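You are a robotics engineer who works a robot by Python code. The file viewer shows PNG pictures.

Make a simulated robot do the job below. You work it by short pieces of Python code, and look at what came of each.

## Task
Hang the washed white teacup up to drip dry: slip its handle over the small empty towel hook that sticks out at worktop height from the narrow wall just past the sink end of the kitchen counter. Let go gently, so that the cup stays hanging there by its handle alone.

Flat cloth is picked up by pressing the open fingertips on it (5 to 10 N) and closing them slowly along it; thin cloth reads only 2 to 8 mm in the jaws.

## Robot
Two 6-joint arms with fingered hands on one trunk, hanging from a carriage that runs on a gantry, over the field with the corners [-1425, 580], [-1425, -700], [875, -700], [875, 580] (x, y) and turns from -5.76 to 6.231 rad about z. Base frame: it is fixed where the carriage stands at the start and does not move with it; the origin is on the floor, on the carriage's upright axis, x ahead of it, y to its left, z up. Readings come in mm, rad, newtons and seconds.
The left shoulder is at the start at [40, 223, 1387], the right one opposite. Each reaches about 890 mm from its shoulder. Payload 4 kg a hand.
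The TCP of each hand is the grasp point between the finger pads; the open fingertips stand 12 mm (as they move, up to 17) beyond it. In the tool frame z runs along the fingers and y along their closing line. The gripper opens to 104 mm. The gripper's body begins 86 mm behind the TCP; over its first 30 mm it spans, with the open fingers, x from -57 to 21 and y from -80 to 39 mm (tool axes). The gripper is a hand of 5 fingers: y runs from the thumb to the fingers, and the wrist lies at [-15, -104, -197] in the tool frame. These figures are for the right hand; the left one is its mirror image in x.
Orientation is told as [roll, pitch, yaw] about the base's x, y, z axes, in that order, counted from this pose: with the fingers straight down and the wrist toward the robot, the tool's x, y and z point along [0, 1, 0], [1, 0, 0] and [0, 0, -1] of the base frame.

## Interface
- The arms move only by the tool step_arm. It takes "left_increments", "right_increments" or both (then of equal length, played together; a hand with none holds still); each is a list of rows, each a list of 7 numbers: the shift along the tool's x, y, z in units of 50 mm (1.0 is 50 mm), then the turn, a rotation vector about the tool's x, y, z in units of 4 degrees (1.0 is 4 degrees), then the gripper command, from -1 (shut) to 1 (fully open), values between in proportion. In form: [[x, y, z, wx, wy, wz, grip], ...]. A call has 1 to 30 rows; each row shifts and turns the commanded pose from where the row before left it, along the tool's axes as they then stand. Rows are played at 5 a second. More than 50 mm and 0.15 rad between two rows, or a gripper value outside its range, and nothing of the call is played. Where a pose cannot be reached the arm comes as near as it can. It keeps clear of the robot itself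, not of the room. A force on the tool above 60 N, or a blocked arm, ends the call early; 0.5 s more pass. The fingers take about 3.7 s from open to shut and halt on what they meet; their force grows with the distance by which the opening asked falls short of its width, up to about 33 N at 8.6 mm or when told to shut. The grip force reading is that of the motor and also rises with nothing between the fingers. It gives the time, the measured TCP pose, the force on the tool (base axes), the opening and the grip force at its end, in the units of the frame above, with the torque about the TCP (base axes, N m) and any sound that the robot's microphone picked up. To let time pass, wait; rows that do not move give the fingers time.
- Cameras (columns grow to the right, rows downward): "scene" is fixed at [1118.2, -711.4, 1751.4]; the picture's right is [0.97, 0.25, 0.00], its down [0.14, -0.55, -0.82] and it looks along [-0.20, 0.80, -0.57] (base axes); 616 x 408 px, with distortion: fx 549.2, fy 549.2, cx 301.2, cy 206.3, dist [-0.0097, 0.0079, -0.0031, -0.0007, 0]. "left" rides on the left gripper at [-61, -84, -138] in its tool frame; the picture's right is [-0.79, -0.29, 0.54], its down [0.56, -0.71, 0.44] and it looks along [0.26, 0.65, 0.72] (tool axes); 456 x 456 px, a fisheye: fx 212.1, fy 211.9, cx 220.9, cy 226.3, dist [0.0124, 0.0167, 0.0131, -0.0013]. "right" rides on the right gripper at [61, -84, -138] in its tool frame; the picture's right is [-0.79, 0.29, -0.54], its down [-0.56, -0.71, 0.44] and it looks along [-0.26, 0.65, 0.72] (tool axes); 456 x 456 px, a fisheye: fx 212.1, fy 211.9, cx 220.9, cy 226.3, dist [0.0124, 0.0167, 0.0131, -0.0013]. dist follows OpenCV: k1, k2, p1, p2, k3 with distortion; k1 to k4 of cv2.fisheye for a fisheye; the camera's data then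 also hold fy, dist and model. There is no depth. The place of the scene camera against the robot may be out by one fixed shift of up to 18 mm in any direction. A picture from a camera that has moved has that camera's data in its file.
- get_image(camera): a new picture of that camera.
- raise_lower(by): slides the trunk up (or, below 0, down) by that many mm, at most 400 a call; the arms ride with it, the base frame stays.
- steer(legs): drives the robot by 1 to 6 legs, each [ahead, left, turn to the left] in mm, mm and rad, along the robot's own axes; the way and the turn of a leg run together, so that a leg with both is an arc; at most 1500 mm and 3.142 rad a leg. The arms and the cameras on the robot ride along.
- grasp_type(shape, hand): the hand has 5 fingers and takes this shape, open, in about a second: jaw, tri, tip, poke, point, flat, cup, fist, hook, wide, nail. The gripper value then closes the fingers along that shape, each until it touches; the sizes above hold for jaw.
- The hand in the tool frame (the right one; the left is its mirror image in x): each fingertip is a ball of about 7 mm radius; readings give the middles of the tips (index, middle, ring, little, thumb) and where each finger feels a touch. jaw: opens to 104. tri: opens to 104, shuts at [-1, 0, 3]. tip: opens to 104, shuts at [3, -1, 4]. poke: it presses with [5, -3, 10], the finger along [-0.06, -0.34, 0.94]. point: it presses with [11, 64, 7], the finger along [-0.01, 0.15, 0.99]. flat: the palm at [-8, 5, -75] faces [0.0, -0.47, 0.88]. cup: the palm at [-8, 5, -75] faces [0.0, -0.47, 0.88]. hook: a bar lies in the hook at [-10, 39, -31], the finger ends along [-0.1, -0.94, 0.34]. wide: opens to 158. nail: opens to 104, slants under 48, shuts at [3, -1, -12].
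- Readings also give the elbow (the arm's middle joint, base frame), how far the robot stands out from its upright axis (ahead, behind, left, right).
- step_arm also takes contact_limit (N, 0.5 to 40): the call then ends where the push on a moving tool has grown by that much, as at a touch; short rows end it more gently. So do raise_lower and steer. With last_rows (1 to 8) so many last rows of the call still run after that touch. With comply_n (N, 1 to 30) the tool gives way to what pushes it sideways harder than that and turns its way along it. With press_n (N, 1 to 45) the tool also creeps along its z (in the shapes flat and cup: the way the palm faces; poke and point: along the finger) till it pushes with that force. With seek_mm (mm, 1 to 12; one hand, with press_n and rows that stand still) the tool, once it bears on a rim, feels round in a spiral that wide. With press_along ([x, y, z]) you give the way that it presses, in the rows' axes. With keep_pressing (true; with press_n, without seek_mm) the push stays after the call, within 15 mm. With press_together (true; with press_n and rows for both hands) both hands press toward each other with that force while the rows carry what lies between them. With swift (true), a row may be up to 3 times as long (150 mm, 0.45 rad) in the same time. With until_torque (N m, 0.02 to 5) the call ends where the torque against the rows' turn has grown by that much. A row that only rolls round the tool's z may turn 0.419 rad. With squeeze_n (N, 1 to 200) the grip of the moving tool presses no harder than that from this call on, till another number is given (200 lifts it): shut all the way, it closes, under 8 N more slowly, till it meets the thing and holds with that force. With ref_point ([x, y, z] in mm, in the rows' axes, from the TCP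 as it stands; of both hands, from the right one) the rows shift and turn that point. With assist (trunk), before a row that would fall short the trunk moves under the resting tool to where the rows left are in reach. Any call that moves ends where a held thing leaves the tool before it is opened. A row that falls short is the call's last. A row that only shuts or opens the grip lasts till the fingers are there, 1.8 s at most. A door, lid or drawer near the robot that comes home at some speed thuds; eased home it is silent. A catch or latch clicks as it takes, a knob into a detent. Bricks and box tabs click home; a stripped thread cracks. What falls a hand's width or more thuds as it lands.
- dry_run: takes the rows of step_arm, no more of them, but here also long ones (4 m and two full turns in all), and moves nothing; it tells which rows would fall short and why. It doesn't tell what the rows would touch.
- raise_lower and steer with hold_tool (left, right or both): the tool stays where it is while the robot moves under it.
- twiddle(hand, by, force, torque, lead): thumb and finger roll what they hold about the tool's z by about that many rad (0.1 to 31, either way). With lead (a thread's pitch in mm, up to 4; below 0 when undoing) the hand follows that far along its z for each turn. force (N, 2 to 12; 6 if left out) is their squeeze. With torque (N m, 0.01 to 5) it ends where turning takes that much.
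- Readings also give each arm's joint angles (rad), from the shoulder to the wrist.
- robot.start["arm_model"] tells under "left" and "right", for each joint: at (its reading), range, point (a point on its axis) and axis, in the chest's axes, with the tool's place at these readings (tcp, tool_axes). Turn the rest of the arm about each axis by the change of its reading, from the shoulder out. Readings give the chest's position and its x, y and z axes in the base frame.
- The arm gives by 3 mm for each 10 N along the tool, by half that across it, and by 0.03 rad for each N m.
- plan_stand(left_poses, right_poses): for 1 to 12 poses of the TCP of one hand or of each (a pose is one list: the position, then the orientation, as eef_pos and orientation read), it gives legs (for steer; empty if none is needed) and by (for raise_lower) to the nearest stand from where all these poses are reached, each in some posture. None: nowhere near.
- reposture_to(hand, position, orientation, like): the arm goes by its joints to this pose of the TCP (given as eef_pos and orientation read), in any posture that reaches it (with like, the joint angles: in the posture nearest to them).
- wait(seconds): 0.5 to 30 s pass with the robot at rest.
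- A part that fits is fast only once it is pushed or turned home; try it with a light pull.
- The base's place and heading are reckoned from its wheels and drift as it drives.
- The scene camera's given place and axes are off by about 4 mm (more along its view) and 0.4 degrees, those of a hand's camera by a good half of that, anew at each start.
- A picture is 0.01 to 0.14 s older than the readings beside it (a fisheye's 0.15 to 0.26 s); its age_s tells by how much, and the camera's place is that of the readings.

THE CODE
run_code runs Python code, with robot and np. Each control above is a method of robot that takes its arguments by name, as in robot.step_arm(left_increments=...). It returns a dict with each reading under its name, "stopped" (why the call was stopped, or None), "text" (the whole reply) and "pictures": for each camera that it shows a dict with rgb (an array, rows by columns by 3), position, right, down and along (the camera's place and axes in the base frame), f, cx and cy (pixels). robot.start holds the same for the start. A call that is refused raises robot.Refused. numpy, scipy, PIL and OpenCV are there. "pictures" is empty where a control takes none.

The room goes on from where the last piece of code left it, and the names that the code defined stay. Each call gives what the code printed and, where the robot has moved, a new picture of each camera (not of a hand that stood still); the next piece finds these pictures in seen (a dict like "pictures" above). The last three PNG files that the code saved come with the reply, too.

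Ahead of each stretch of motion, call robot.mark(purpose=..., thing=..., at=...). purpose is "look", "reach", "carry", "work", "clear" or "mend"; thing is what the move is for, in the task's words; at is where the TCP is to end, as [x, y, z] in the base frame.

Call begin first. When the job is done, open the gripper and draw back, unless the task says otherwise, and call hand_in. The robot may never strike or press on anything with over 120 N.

Request:
begin()

```text
The code runs in /workdir/runs/start0.
time: 0.0
left_eef_pos: [325.0, 374.7, 979.8]
left_orientation: [0.001, 0.001, 0.001]
left_ft_force: [0.2, -1.0, 0.1]
left_ft_torque: [0.0, -0.01, 0.01]
left_finger_gap: 103.5
left_gripper_force: 0.1
left_shape: jaw
left_fingertips: [[-11.1, 57.8, 2.8], [10.3, 59.7, 4.0], [31.4, 58.9, 0.6], [55.1, 55.8, -18.1], [-0.3, -58.5, 2.8]]
left_joint angles: [-0.855, 1.187, 0.0, 2.342, 0.091, -0.799, 1.122]
left_elbow: [-36.7, 542.2, 1278.9]
right_eef_pos: [592.0, -424.8, 1266.9]
right_orientation: [-0.001, -0.001, 0.0]
right_ft_force: [-0.2, 0.3, 0.2]
right_ft_torque: [-0.02, 0.01, 0.0]
right_finger_gap: 103.7
right_gripper_force: 0.1
right_shape: jaw
right_fingertips: [[10.5, 58.0, 2.8], [-9.7, 58.8, 4.0], [-31.0, 58.8, -0.2], [-54.8, 55.2, -17.8], [-0.4, -59.2, 1.7]]
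right_joint angles: [0.881, 0.482, 0.0, 1.703, 0.501, -1.922, 0.066]
right_elbow: [294.1, -380.3, 1214.8]
trunk travel left (down, up): [-800.0, 0.0]
robot x, y, heading: [-1.2, 1.4, 0.003]
stands out: [668.0, 114.0, 623.0, 487.0]
chest position: [-0.4, -0.3, 1387.4]
chest axes: [[1.0, 0.0, 0.0], [0.0, 1.0, 0.0], [0.0, 0.0, 1.0]]
at 0 s; pictures: scene, right, left
```

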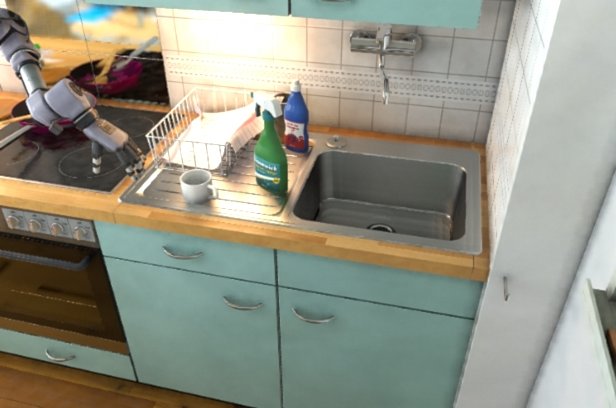

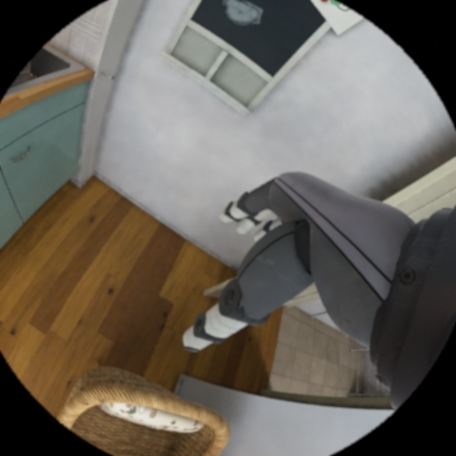

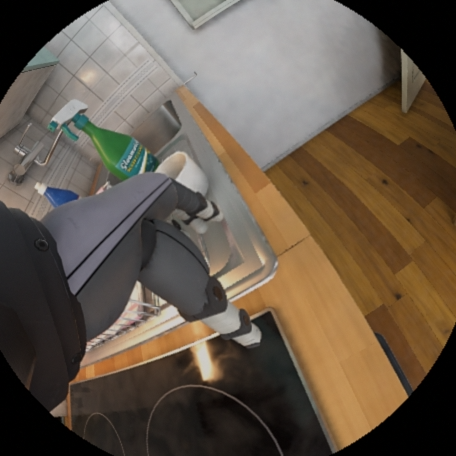

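```python
import numpy as np, cv2, json
from PIL import Image
S=robot.start
print(S.keys())
for k,v in S['pictures'].items():
    print(k,{a:(b if a!='rgb' else b.shape) for a,b in v.items()})
print(S['arm_model'])
def crop(img,x0,y0,x1,y1,s,name):
    im=Image.fromarray(img[y0:y1,x0:x1]).resize(((x1-x0)*s,(y1-y0)*s),Image.BICUBIC); im.save(name); return im
sc=S['pictures']['scene']['rgb']
crop(sc,160,150,240,220,12,'a.png')
crop(sc,470,250,550,330,12,'b.png')
crop(S['pictures']['left']['rgb'],100,40,300,260,5,'c.png')
```

```text
dict_keys(['stopped', 'text', 'time', 'left_eef_pos', 'left_orientation', 'left_ft_force', 'left_ft_torque', 'left_finger_gap', 'left_gripper_force', 'left_shape', 'left_fingertips', 'left_joint angles', 'left_elbow', 'right_eef_pos', 'right_orientation', 'right_ft_force', 'right_ft_torque', 'right_finger_gap', 'right_gripper_force', 'right_shape', 'right_fingertips', 'right_joint angles', 'right_elbow', 'trunk travel left (down, up)', 'robot x, y, heading', 'stands out', 'chest position', 'chest axes', 'pictures', 'arm_model'])
scene {'position': array([1118.2, -711.4, 1751.4]), 'right': array([0.9692, 0.2462, 0.    ]), 'down': array([ 0.1406, -0.5534, -0.821 ]), 'along': array([-0.2021,  0.7957, -0.571 ]), 'f': 549.2, 'cx': 301.2, 'cy': 206.3, 'fy': 549.2, 'dist': array([-0.0097,  0.0079, -0.0031, -0.0007,  0.    ]), 'model': 'radial', 'age_s': 0.033, 'rgb': (408, 616, 3)}
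right {'position': array([ 508.2, -364. , 1404.9]), 'right': array([ 0.2878, -0.789 ,  0.5427]), 'down': array([-0.7057, -0.5579, -0.4367]), 'along': array([ 0.6474, -0.2574, -0.7174]), 'f': 212.1, 'cx': 220.9, 'cy': 226.3, 'fy': 211.9, 'dist': array([ 0.0124,  0.0167,  0.0131, -0.0013]), 'model': 'fisheye', 'age_s': 0.226, 'rgb': (456, 456, 3)}
left {'position': array([ 241.9,  314.7, 1119.3]), 'right': array([-0.2881, -0.7884, -0.5435]), 'down': array([-0.7059,  0.5583, -0.4358]), 'along': array([ 0.6471,  0.258 , -0.7175]), 'f': 212.1, 'cx': 220.9, 'cy': 226.3, 'fy': 211.9, 'dist': array([ 0.0124,  0.0167,  0.0131, -0.0013]), 'model': 'fisheye', 'age_s': 0.176, 'rgb': (456, 456, 3)}
{'left': {'at': [-0.85521, 1.18665, 0.0, 2.34241, 0.09006, -0.80006, 1.12277], 'range': [[-1.15192, 2.96706], [-0.40143, 2.56563], [0.0, 0.0], [0.03491, 2.51327], [-2.86234, 2.86234], [-2.00713, 2.00713], [-3.00197, 3.00197]], 'point': [[40.0, 152.4, 0.0], [40.0, 223.0, 0.0], [10.8, 318.7, -25.4], [-37.5, 542.0, -107.4], [36.2, 498.3, -165.2], [221.4, 389.6, -208.9], [254.5, 389.6, -252.8]], 'axis': [[0.0, -1.0, 0.0], [0.656, 0.0, -0.7548], [0.0, 0.0, 0.0], [-0.6997, -0.3748, -0.6082], [-0.6675, 0.6465, 0.3696], [-0.7198, -0.4331, -0.5425], [-0.6018, -0.0003, 0.7986]], 'slides': [False, False, False, False, False, False, False], 'tcp': [325.8, 374.6, -406.2], 'tool_axes': [[-0.0001, 1.0, 0.0003], [1.0, 0.0001, 0.0], [0.0, 0.0003, -1.0]]}, 'right': {'at': [0.88052, 0.48154, 0.0, 1.70309, 0.50056, -1.92196, 0.06597], 'range': [[-1.15192, 2.96706], [-0.40143, 2.56563], [0.0, 0.0], [0.03491, 2.51327], [-2.86234, 2.86234], [-2.00713, 2.00713], [-3.00197, 3.00197]], 'point': [[40.0, -152.3, 0.0], [40.0, -223.0, 0.0], [110.6, -270.8, -58.2], [294.4, -382.4, -170.8], [371.0, -390.2, -101.8], [487.9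, -439.9, 76.8], [521.0, -439.8, 32.9]], 'axis': [[0.0, -1.0, 0.0], [-0.6367, 0.0, -0.7711], [0.0, 0.0, 0.0], [-0.3571, -0.8863, 0.2949], [0.5411, 0.0611, 0.8388], [0.0521, -0.9979, 0.0391], [0.602, 0.0001, -0.7985]], 'slides': [False, False, False, False, False, False, False], 'tcp': [592.4, -424.8, -120.4], 'tool_axes': [[0.0006, 1.0, 0.0006], [1.0, -0.0006, 0.0002], [0.0002, 0.0006, -1.0]]}}
at 0 s; pictures: a.png, b.png, c.png
```

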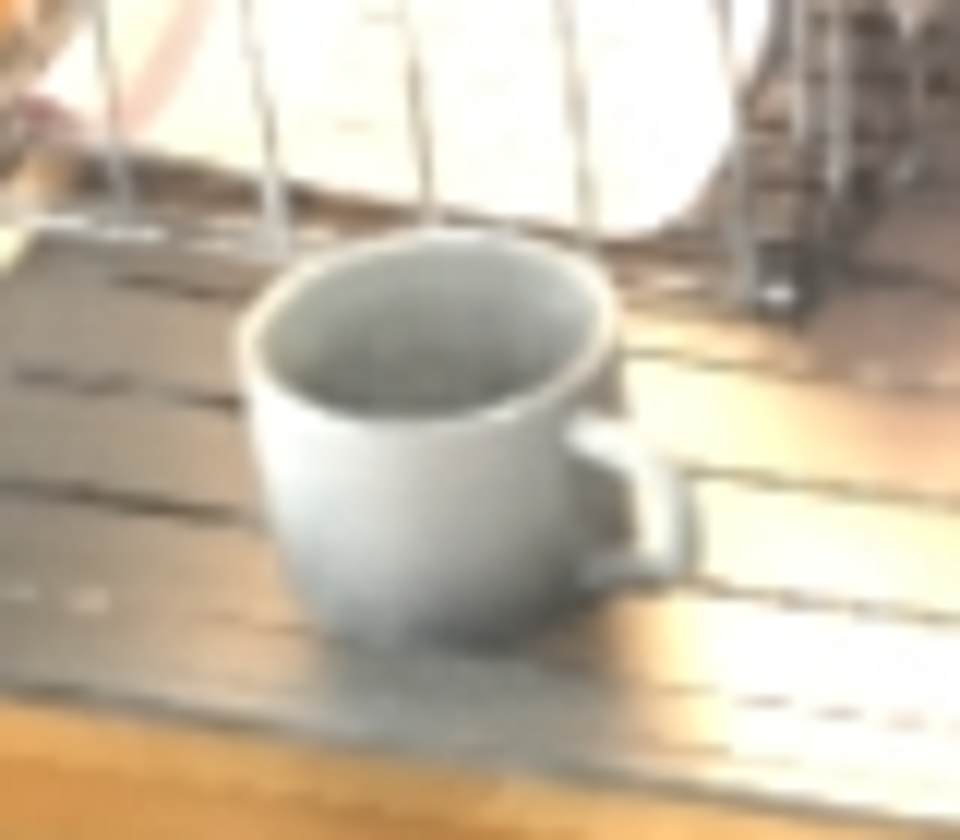

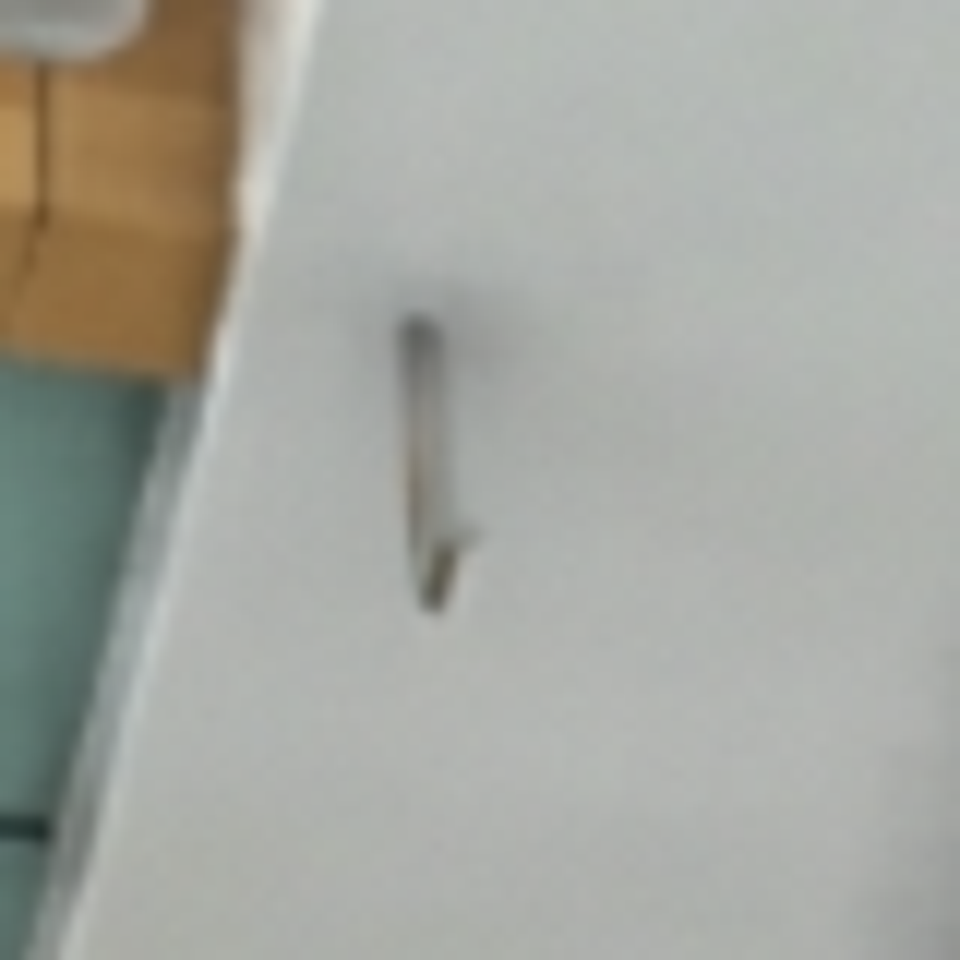

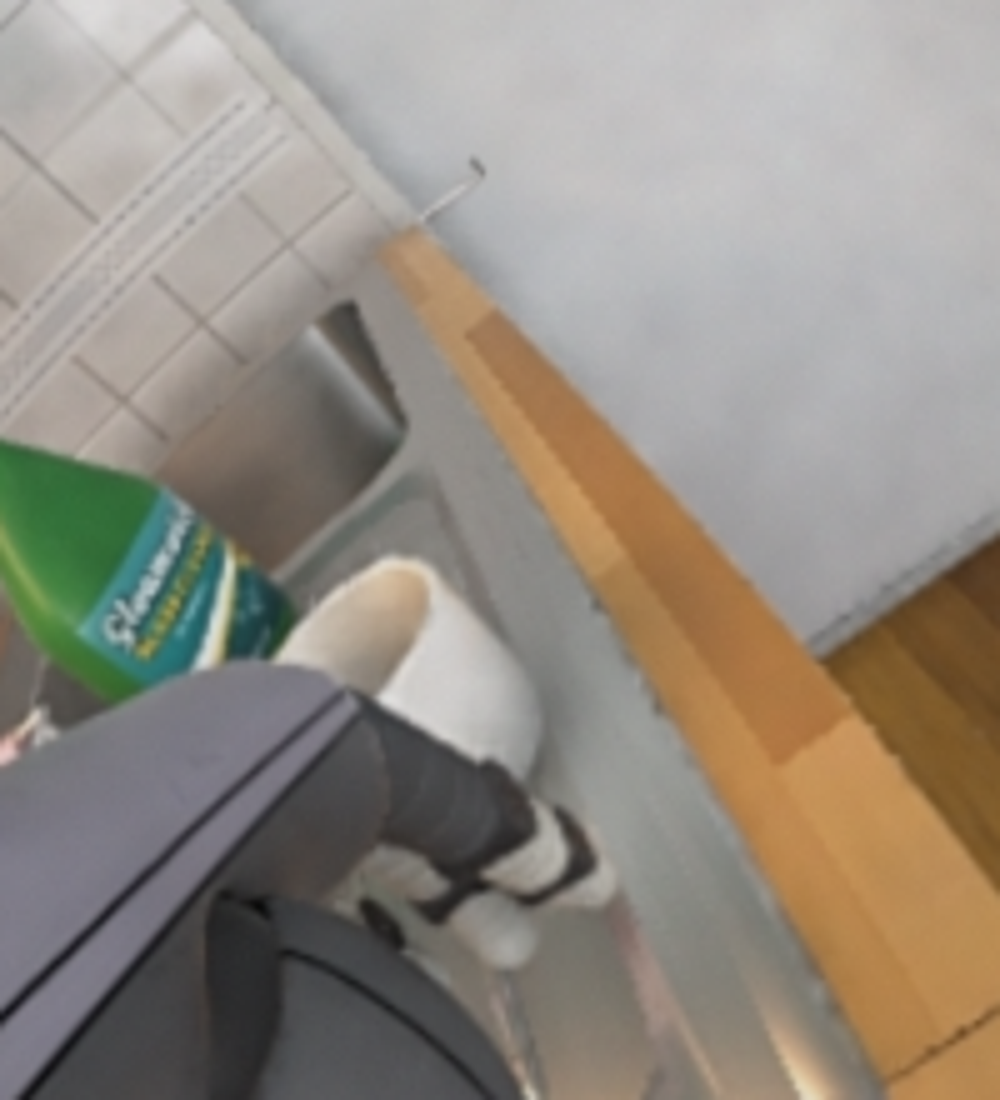

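```python
from scipy.spatial.transform import Rotation as Rot
from scipy.optimize import least_squares
def KD(p): return np.array([[p['f'],0,p['cx']],[0,p['fy'],p['cy']],[0,0,1.]]),np.array(p['dist'],float)
def camR(p): 
    M=np.stack([p['right'],p['down'],p['along']],1); u,s,vt=np.linalg.svd(M); return u@vt
def ray(p,uv):
    K,D=KD(p); pt=np.array([[uv]],float)
    n=(cv2.fisheye.undistortPoints(pt,K,D) if p['model']=='fisheye' else cv2.undistortPoints(pt,K,D))[0,0]
    d=camR(p)@np.array([n[0],n[1],1.]); return np.array(p['position'],float),d/np.linalg.norm(d)
def proj(p,X):
    X=np.atleast_2d(np.array(X,float)); c=(X-p['position'])@camR(p); K,D=KD(p)
    if p['model']=='fisheye':
        r=np.hypot(c[:,0],c[:,1]); th=np.arctan2(r,c[:,2]); td=th*(1+D[0]*th**2+D[1]*th**4+D[2]*th**6+D[3]*th**8)
        return np.stack([K[0,0]*td*c[:,0]/r+K[0,2],K[1,1]*td*c[:,1]/r+K[1,2]],1)
    return cv2.projectPoints(c,np.zeros(3),np.zeros(3),K,D)[0][:,0]
def tri(rays):
    A=np.zeros((3,3));b=np.zeros(3)
    for o,d in rays:
        M=np.eye(3)-np.outer(d,d);A+=M;b+=M@o
    X=np.linalg.solve(A,b); return X,[round(float(np.linalg.norm(np.cross(X-o,d))),1) for o,d in rays]
def onz(p,uv,z,ax=2):
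    o,d=ray(p,uv); return o+d*(z-o[ax])/d[ax]
P0=S['pictures']
np.set_printoptions(precision=3,suppress=True,linewidth=150)
def uc(x0,y0,s,u,v): return (x0+(u+.5)/s-.5,y0+(v+.5)/s-.5)
print('hook bend',tri([ray(P0['scene'],uc(470,250,12,432,602)),ray(P0['left'],uc(100,40,5,482,175))]))
print('hook tip',tri([ray(P0['scene'],uc(470,250,12,455,535)),ray(P0['left'],uc(100,40,5,472,160))]))
crop(P0['right']['rgb'],70,40,150,120,12,'a.png')
crop(sc,90,120,170,200,12,'b.png')
crop(sc,0,0,616,408,3,'c.png')
```

```text
hook bend (array([1334.981,  226.03 ,  900.414]), [7.5, 7.5])
hook tip (array([1335.172,  224.392,  918.552]), [7.5, 7.5])
at 0 s; pictures: a.png, b.png, c.png
```

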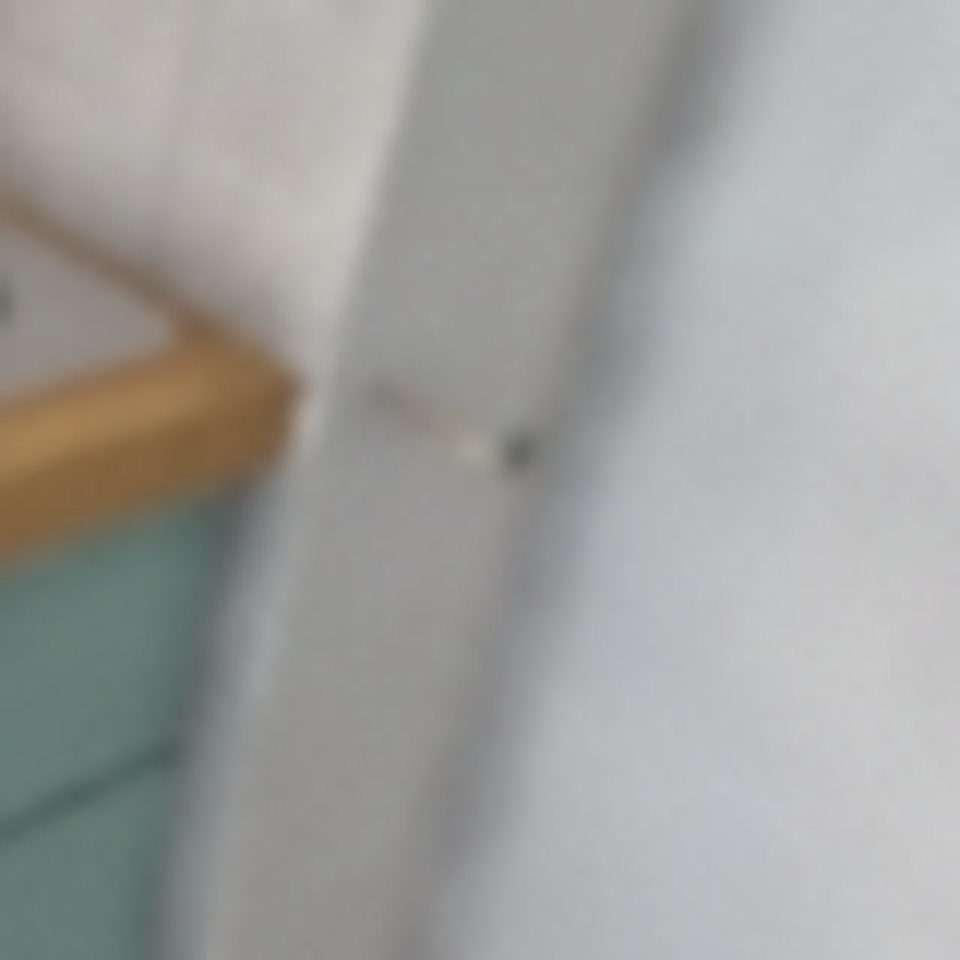

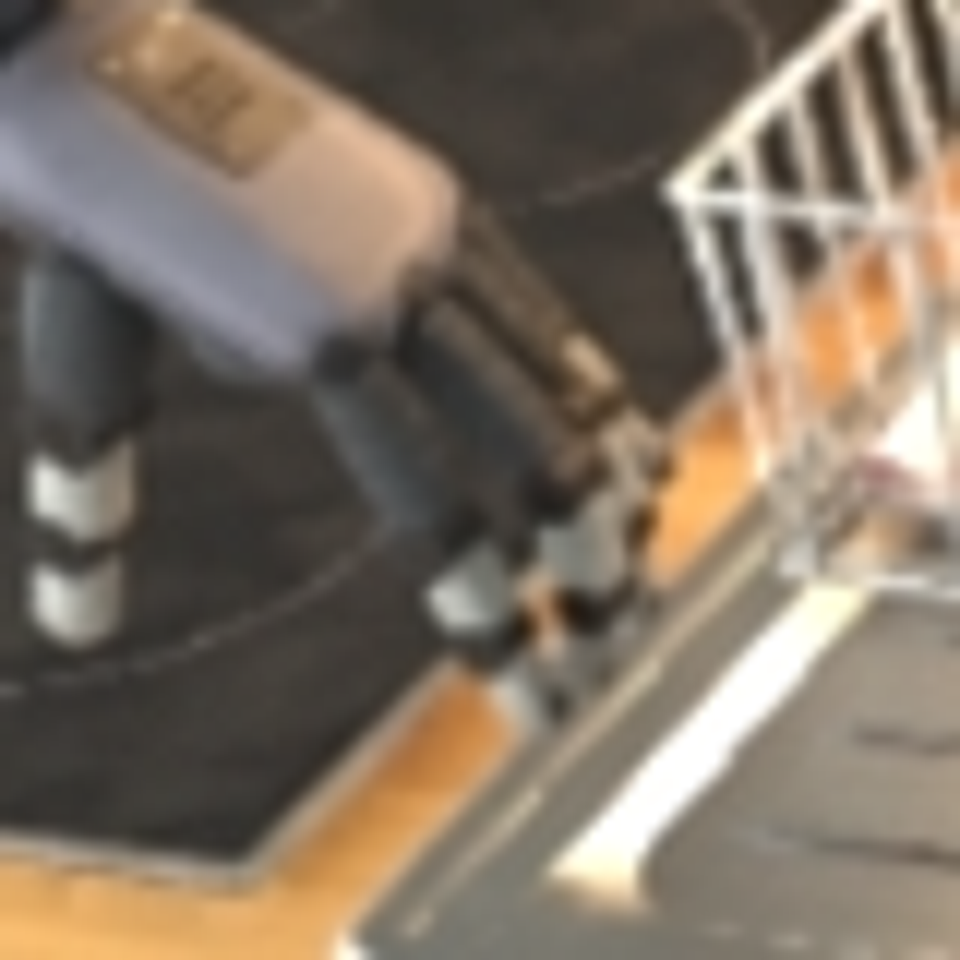

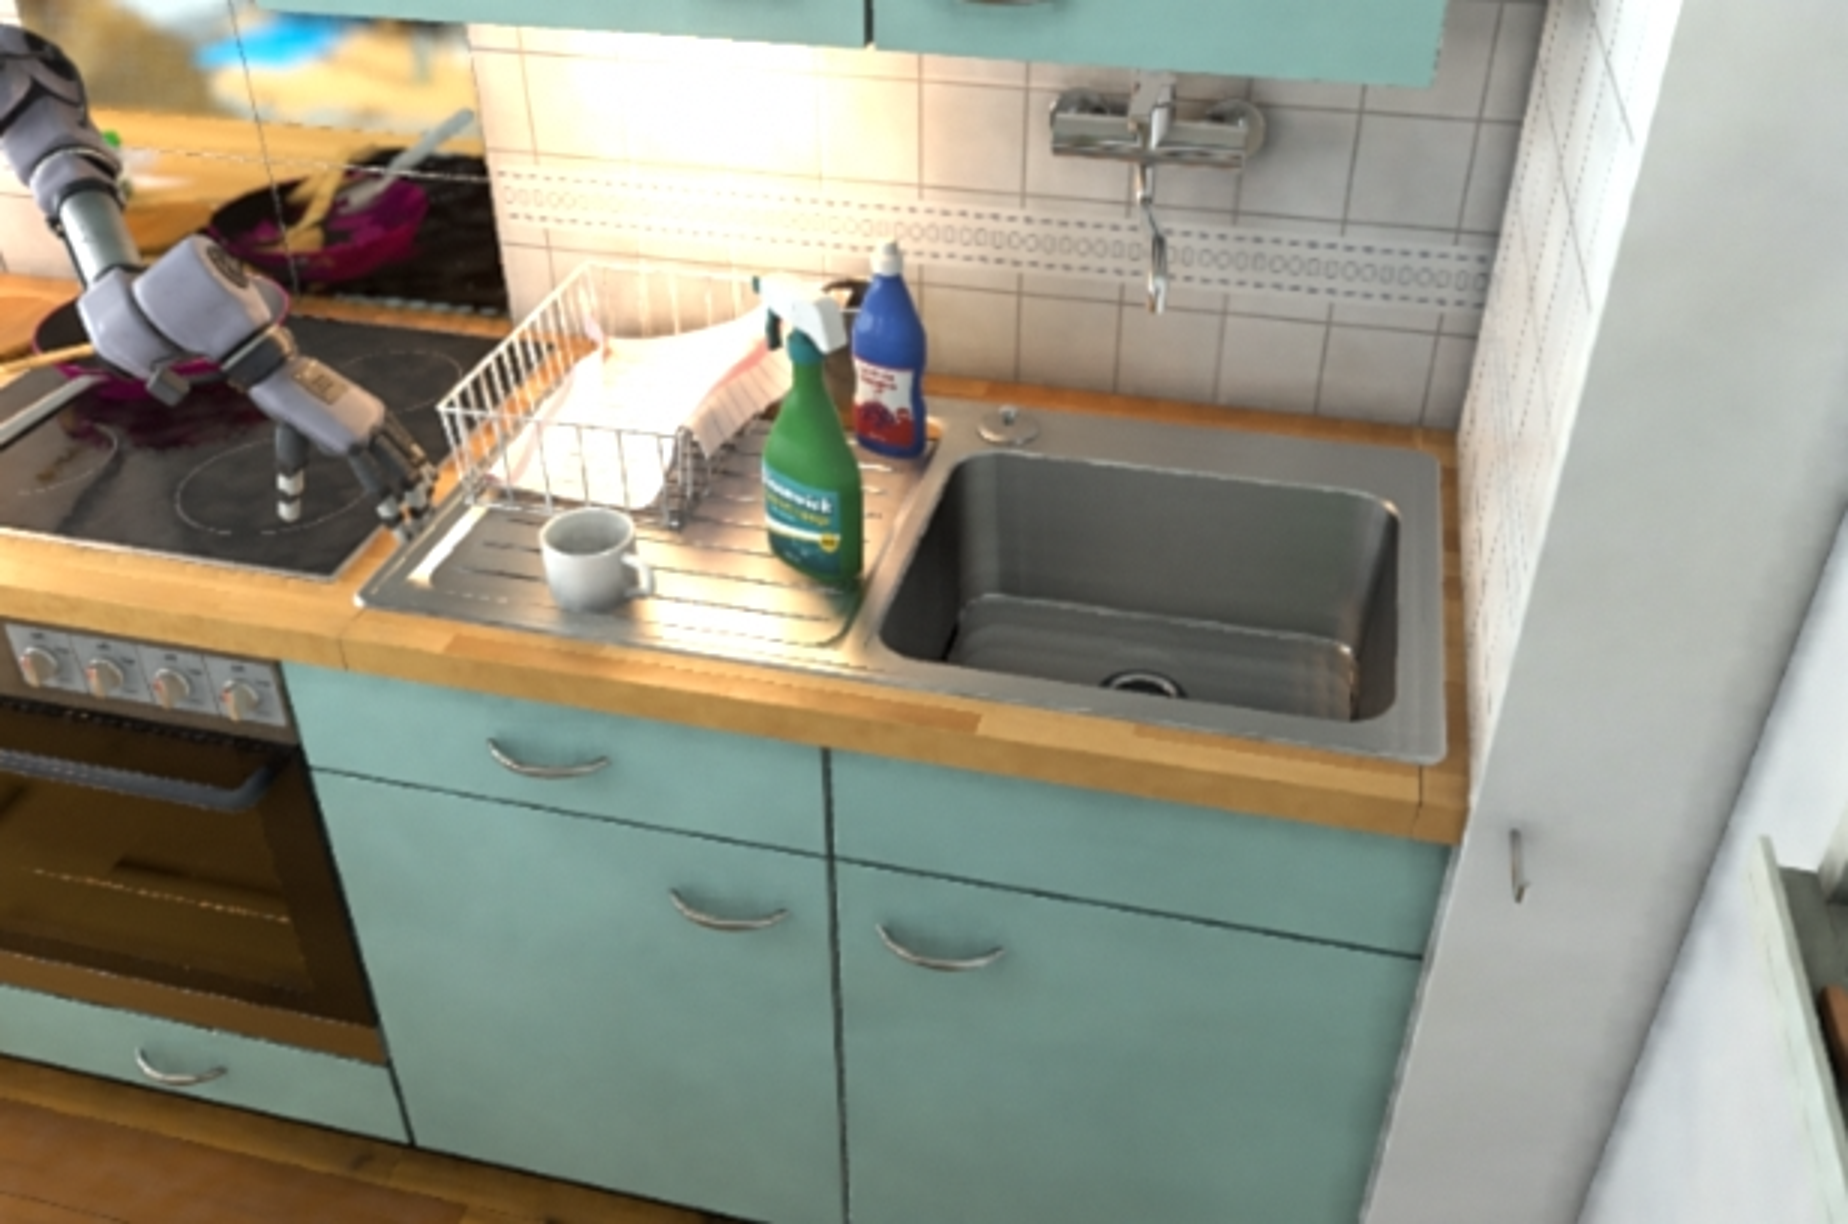

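```python
R0=np.array([[0,1,0],[1,0,0],[0,0,-1.]]).T
def o2R(o): return Rot.from_euler('xyz',o).as_matrix()@R0
def R2o(R): return Rot.from_matrix(R@R0.T).as_euler('xyz')
pl=np.array(S['left_eef_pos']);Rl=o2R(S['left_orientation'])
tips=pl+np.array(S['left_fingertips'])@Rl.T
print(tips, proj(P0['scene'],tips), (proj(P0['scene'],tips)-[90,120]+.5)*12)
print(proj(P0['left'],tips))
def avg(cam,n=6):
    ps=[robot.get_image(camera=cam)['pictures'][cam] for i in range(n)]
    p=dict(ps[-1]); p['rgb']=np.mean([q['rgb'].astype(float) for q in ps],0).round().astype(np.uint8); return p
r=robot.get_image(camera='scene'); print(r.keys(), r['text'])
crop(P0['left']['rgb'],0,0,456,456,3,'a.png')
crop(P0['right']['rgb'],0,0,456,456,3,'b.png')
```

```text
[[382.808 363.661 976.931]
 [384.686 385.064 975.751]
 [383.868 406.159 979.173]
 [380.763 429.838 997.899]
 [266.498 374.344 977.058]] [[131.035 182.398]
 [135.7   178.704]
 [139.002 173.563]
 [140.983 163.073]
 [ 93.833 174.526]] [[498.425 754.781]
 [554.395 710.45 ]
 [594.024 648.751]
 [617.791 522.88 ]
 [ 51.998 660.314]]
[[219.016 215.935]
 [202.464 227.347]
 [185.069 237.878]
 [156.52  245.327]
 [254.203 338.12 ]]
dict_keys(['stopped', 'text', 'taken', 'pictures']) taken
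at 0 s; pictures: a.png, b.png
```

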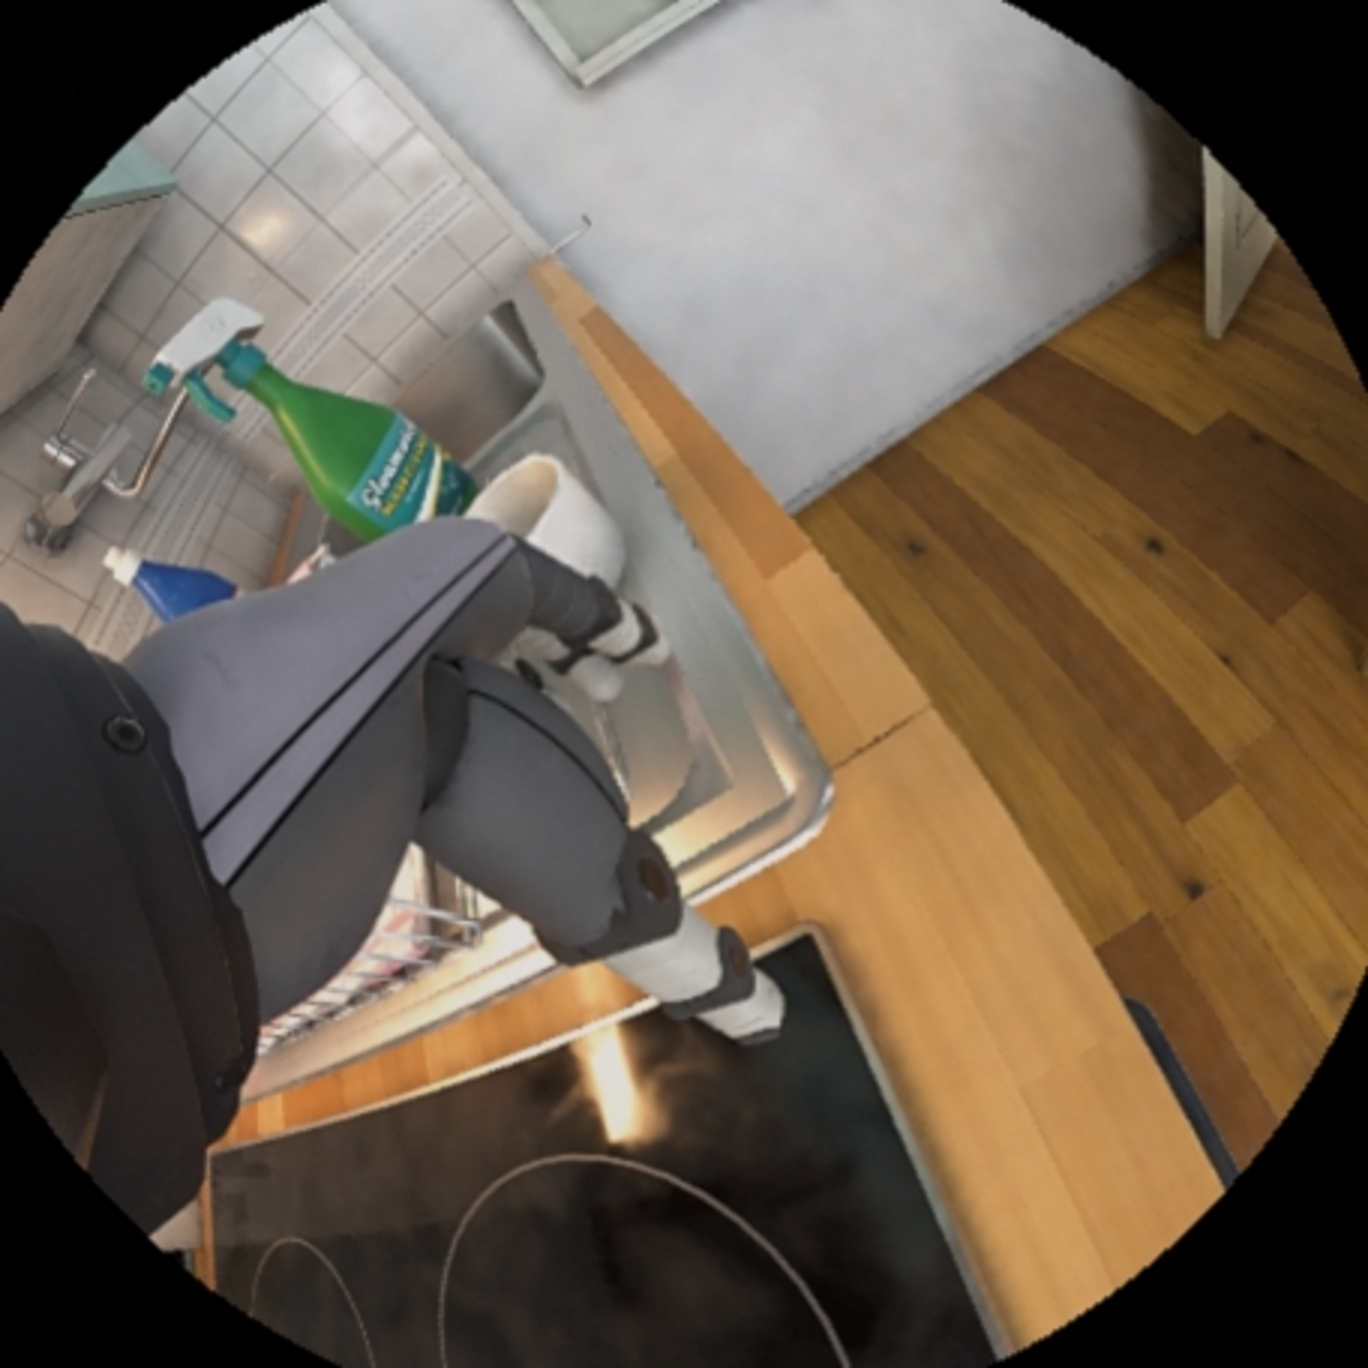

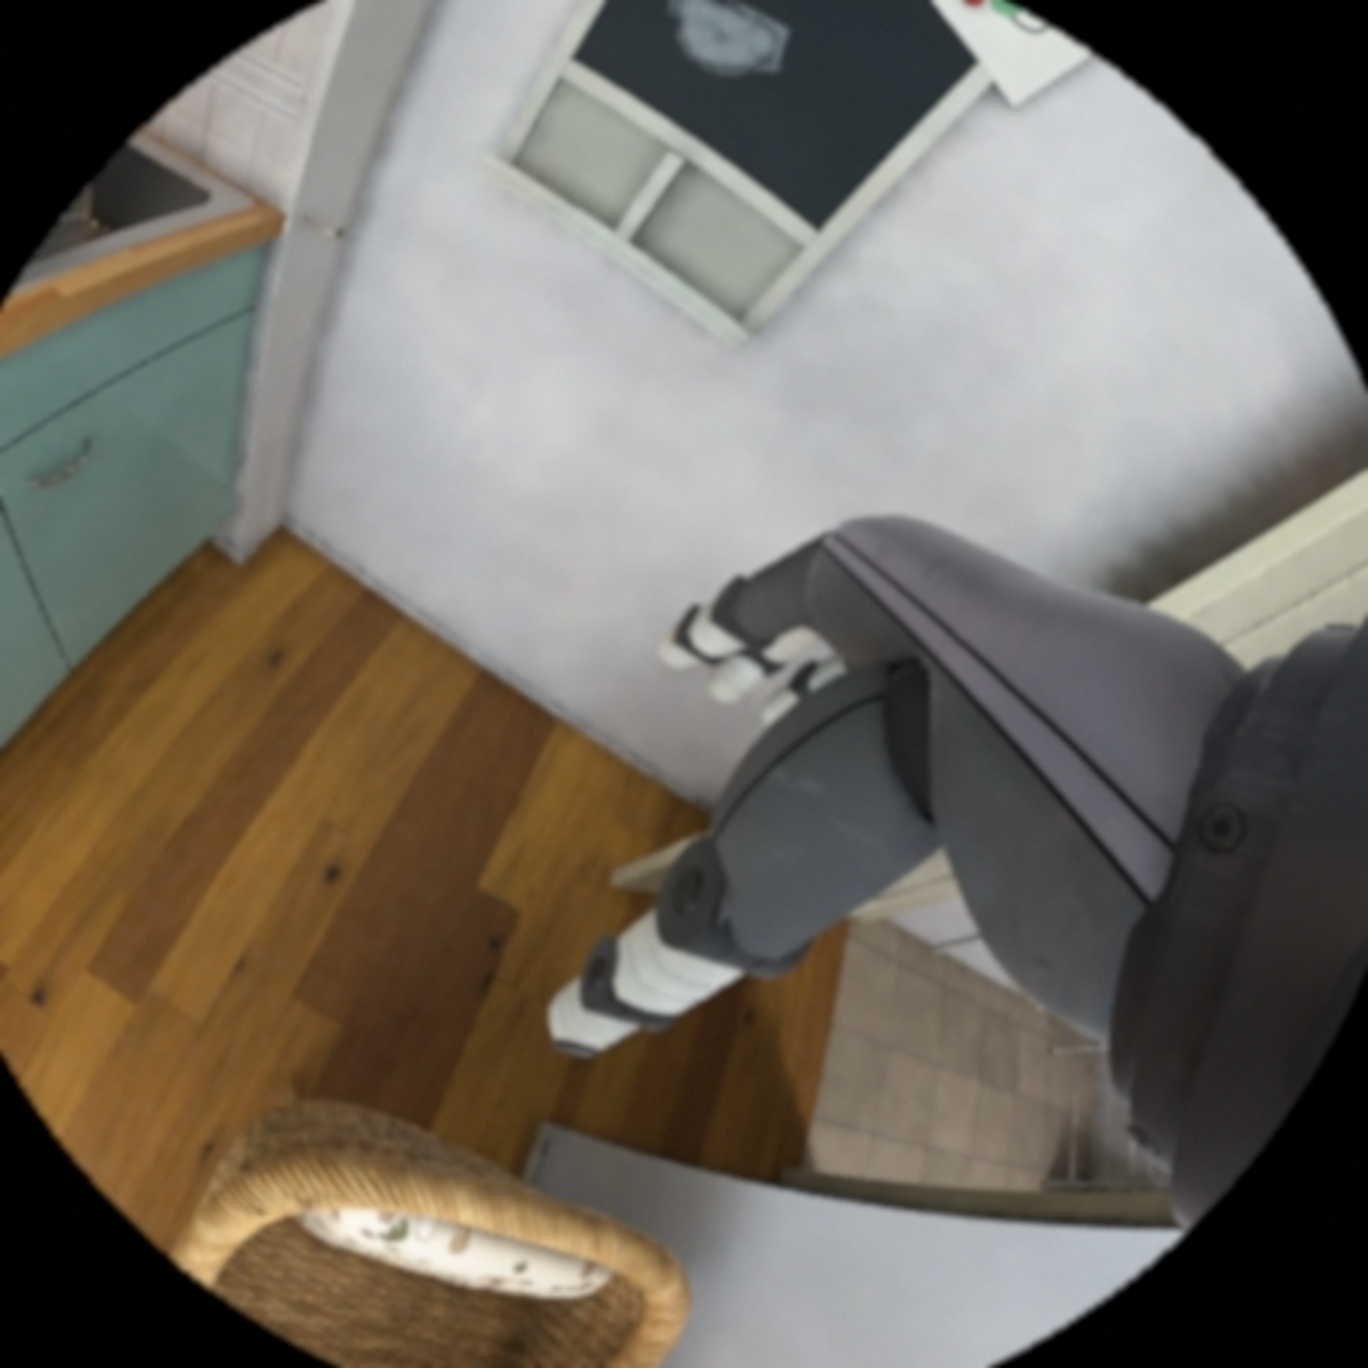

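```python
A0={c:avg(c,6) for c in ['scene','left','right']}
for c in A0: print(c,A0[c]['position'],A0[c]['along'])
def grid(img,x0,y0,x1,y1,s,name=None,step=10,marks=None,gamma=1.0):
    a=img[y0:y1,x0:x1]
    if gamma!=1: a=(255*(a/255.)**gamma).astype(np.uint8)
    im=np.array(Image.fromarray(a).resize(((x1-x0)*s,(y1-y0)*s),Image.BICUBIC)).copy()
    for x in range(-(-x0//step)*step,x1,step):
        X=int((x-x0+.5)*s); cv2.line(im,(X,0),(X,10),(255,0,0),1); cv2.putText(im,str(x),(X-12,22),0,.4,(255,0,0),1)
        for y in range(-(-y0//step)*step,y1,step):
            Y=int((y-y0+.5)*s); cv2.circle(im,(X,Y),1,(255,0,0),-1)
    for y in range(-(-y0//step)*step,y1,step):
        Y=int((y-y0+.5)*s); cv2.line(im,(0,Y),(10,Y),(255,0,0),1); cv2.putText(im,str(y),(12,Y+4),0,.4,(255,0,0),1)
    if marks is not None:
        for pts,col in marks:
            for u,v in np.atleast_2d(pts):
                if np.isfinite(u) and abs(u)<1e4 and abs(v)<1e4: cv2.circle(im,(int((u-x0+.5)*s),int((v-y0+.5)*s)),1,col,-1)
    if name: Image.fromarray(im).save(name)
    return im
grid(A0['scene']['rgb'],80,150,240,250,8,'a.png')
grid(A0['left']['rgb'],170,70,330,330,5,'b.png')
grid(A0['scene']['rgb'],230,60,340,260,6,'c.png')
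```

```text
scene [1118.2 -711.4 1751.4] [-0.202  0.796 -0.571]
left [ 241.9  314.7 1119.3] [ 0.647  0.258 -0.718]
right [ 508.2 -364.  1404.9] [ 0.647 -0.257 -0.717]
at 0 s; pictures: a.png, b.png, c.png
```

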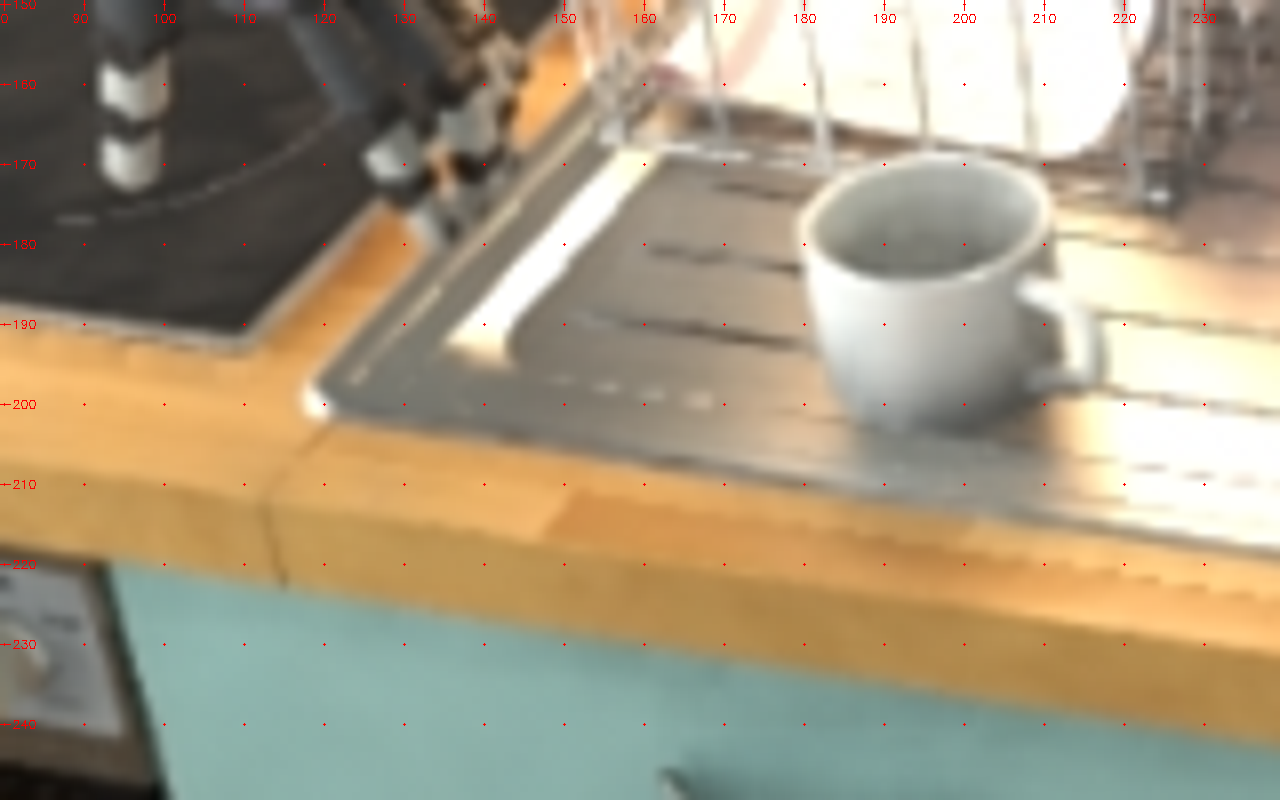

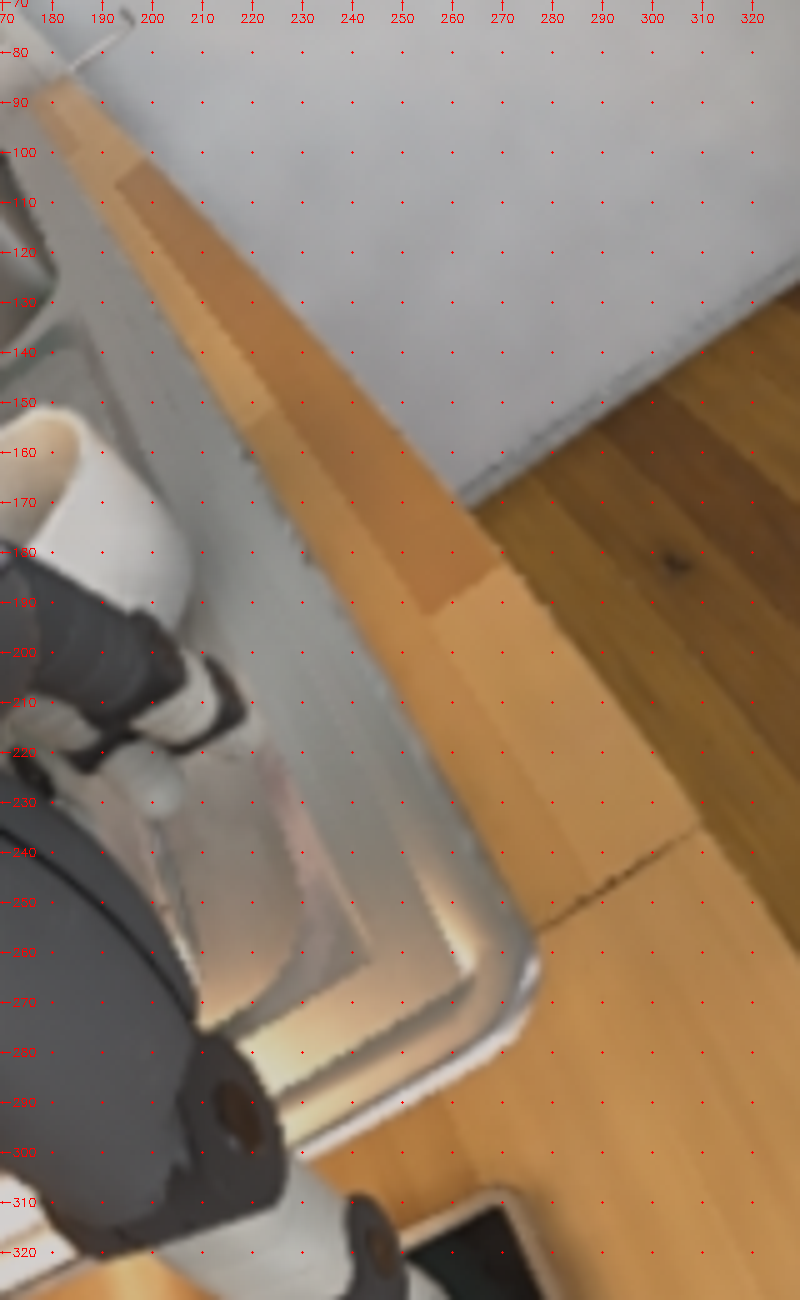

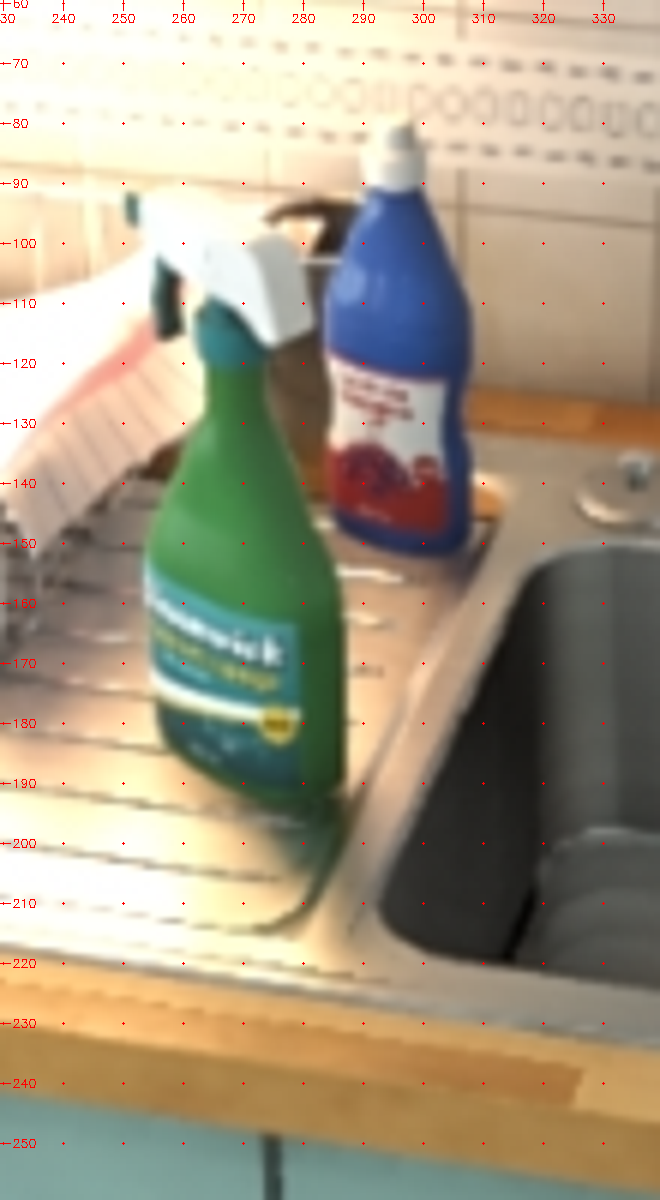

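```python
t3=lambda u,v:uc(0,0,3,u,v)
F={
'hookbend':{'scene':(505.6,299.6),'left':(196.1,74.5),'right':(112.2,78.2)},
'hooktip':{'scene':(507.6,294.3),'left':(194.0,71.4)},
'hookroot':{'scene':(504.4,276.8),'right':(101,72.3)},
'seamfront':{'scene':(112.7,211.8),'left':(310,234.7)},
'seamrim':{'scene':(120.3,202.5),'left':(277.5,256)},
'plankA':{'scene':(151.7,210.7),'left':(255.3,192.6)},
'plankB':{'scene':(147.2,216.6),'left':(270.5,182)},
'plankC':{'scene':(327,237.6),'left':(192.7,106.5)},
'plankD':{'scene':(325,243.6),'left':(199.3,101.3)},
'hob':{'scene':(109.8,191.5),'left':(270,310)},
'bluecap':{'scene':(296.3,81),'left':t3(107,552)},
'nozzle':{'scene':(252,94.3),'left':t3(152,383)},
'board':{'scene':t3(1762,838),'left':t3(584,86),'right':t3(487,157)},
'knot1':{'left':(304.8,182.4),'right':t3(273,657)},
'knot2':{'left':t3(1155,546),'right':t3(333,873)},
'knot3':{'left':t3(1194,889),'right':t3(39,996)},
'ccorner':{'scene':t3(1468,808),'left':(183,85),'right':(94.7,71.6)},
}
known=[(tips[4],(95.8,170.2)),(tips[0],(132.8,177.8))]
def adj(p,dx):
    q=dict(p); R=Rot.from_rotvec(dx[3:6]).as_matrix()@camR(p); q['position']=np.array(p['position'])+dx[:3]
    q['right'],q['down'],q['along']=R[:,0],R[:,1],R[:,2]; return q
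names=[n for n in F if n!='board']
X0=np.array([tri([ray(A0[c],uv) for c,uv in F[n].items()])[0] for n in names])
def res(x):
    C={c:adj(A0[c],x[6*i:6*i+6]) for i,c in enumerate(['scene','left','right'])}
    X=x[18:].reshape(-1,3); r=[]
    for n,Xi in zip(names,X):
        for c,uv in F[n].items(): r+=list((proj(C[c],Xi)[0]-uv)/0.6)
        if n.startswith('knot'): r.append(Xi[2]/3)
    for Xi,uv in known: r+=list((proj(C['scene'],Xi)[0]-uv)/0.8)
    r+=list(x[0:3]/10)+list(x[3:6]/0.005)+list(x[6:9]/2)+list(x[9:12]/0.004)+list(x[12:15]/2)+list(x[15:18]/0.004)
    zs=np.array([X[names.index(n)][2] for n in ['seamfront','seamrim','plankA','plankB','plankC','plankD','ccorner']]); r+=list((zs-zs.mean())/1.)
    return np.array(r)
sol=least_squares(res,np.r_[np.zeros(18),X0.ravel()],x_scale='jac',loss='soft_l1')
print(sol.x[:18].reshape(3,6), np.round(sol.fun,1))
for n,X in zip(names,sol.x[18:].reshape(-1,3)): print(n,X)
C0={c:adj(A0[c],sol.x[6*i:6*i+6]) for i,c in enumerate(['scene','left','right'])}
dscene=sol.x[:6].copy()
print('board',tri([ray(C0[c],uv) for c,uv in F['board'].items()]))
for uv in [(285,528),(240,563),(480,672),(700,808),(612,884),(850,918),(547,1125),(780,1170)]: print(uv,onz(C0['right'],t3(*uv),0))
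```

```text
[[ -2.341  -7.489 -10.349  -0.      0.001  -0.   ]
 [ -1.139  -0.622  -0.27   -0.005  -0.003   0.001]
 [  0.474   0.281   0.385   0.002  -0.006  -0.001]] [ 0.1 -0.2 -0.1 -0.4 -0.3  1.   0.  -0.1  0.2  0.1 -0.   0.2 -0.1 -0.4  0.2 -0.7  0.2 -0.1  1.  -0.3  0.4  0.1  0.1  0.5 -0.   0.2  0.1  0.1  0.
  0.  -0.1  0.1 -0.3 -0.2 -0.2  0.6 -0.7 -0.  -0.3  0.3 -0.1 -0.  -0.1 -0.6  0.6  0.1 -0.  -0.3  0.2  0.  -0.1  0.8  0.7  0.   0.3  0.3 -0.1 -0.2
 -0.2 -0.1  0.2 -0.1 -0.2 -0.1 -0.1 -0.3  0.2 -1.2 -0.7  0.4 -0.7 -0.4  0.  -0.1  0.2 -0.2 -0.7 -1.  -0.   0.2 -0.  -0.6 -0.3 -0.1 -1.3 -0.6  0.3
  0.2  0.1  0.2  0.6 -1.4 -0.3 -0.2  0.2  0.4  0.1 -0.1  0.1 -0.4]
hookbend [1332.939  219.692  898.988]
hooktip [1333.342  218.248  916.02 ]
hookroot [1333.795  295.261  898.256]
seamfront [347.075 297.917 907.78 ]
seamrim [346.742 340.634 908.214]
plankA [445.697 324.142 908.379]
plankB [445.819 298.43  908.119]
plankC [914.856 326.808 907.927]
plankD [915.24  301.195 908.117]
hob [295.884 372.17  914.194]
bluecap [ 729.397  743.251 1131.795]
nozzle [ 663.086  544.295 1166.183]
knot1 [1139.705   49.966    0.779]
knot2 [ 796.543 -342.054   -0.31 ]
knot3 [256.071  30.965  -0.302]
ccorner [1298.059  302.96   907.606]
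board (array([1422.771,   79.702, 1091.585]), [7.7, 13.8, 8.5])
(285, 528) [1456.157  274.672    0.   ]
(240, 563) [1290.236  288.67     0.   ]
(480, 672) [1439.094 -387.559    0.   ]
(700, 808) [ 1459.946 -1119.217     0.   ]
(612, 884) [1117.166 -944.299    0.   ]
(850, 918) [ 1397.148 -1786.048     0.   ]
(547, 1125) [  505.529 -1004.32      0.   ]
(780, 1170) [  562.208 -1707.26      0.   ]
at 0 s; pictures: none, as the robot has not moved
```

```python
grid(A0['scene']['rgb'],172,162,226,210,20,'a.png',step=5,gamma=1.8)
grid(A0['left']['rgb'],150,140,216,206,16,'b.png',step=5)
grid(A0['scene']['rgb'],490,268,522,308,24,'c.png',step=5)
```

```text
at 0 s; pictures: a.png, b.png, c.png
```

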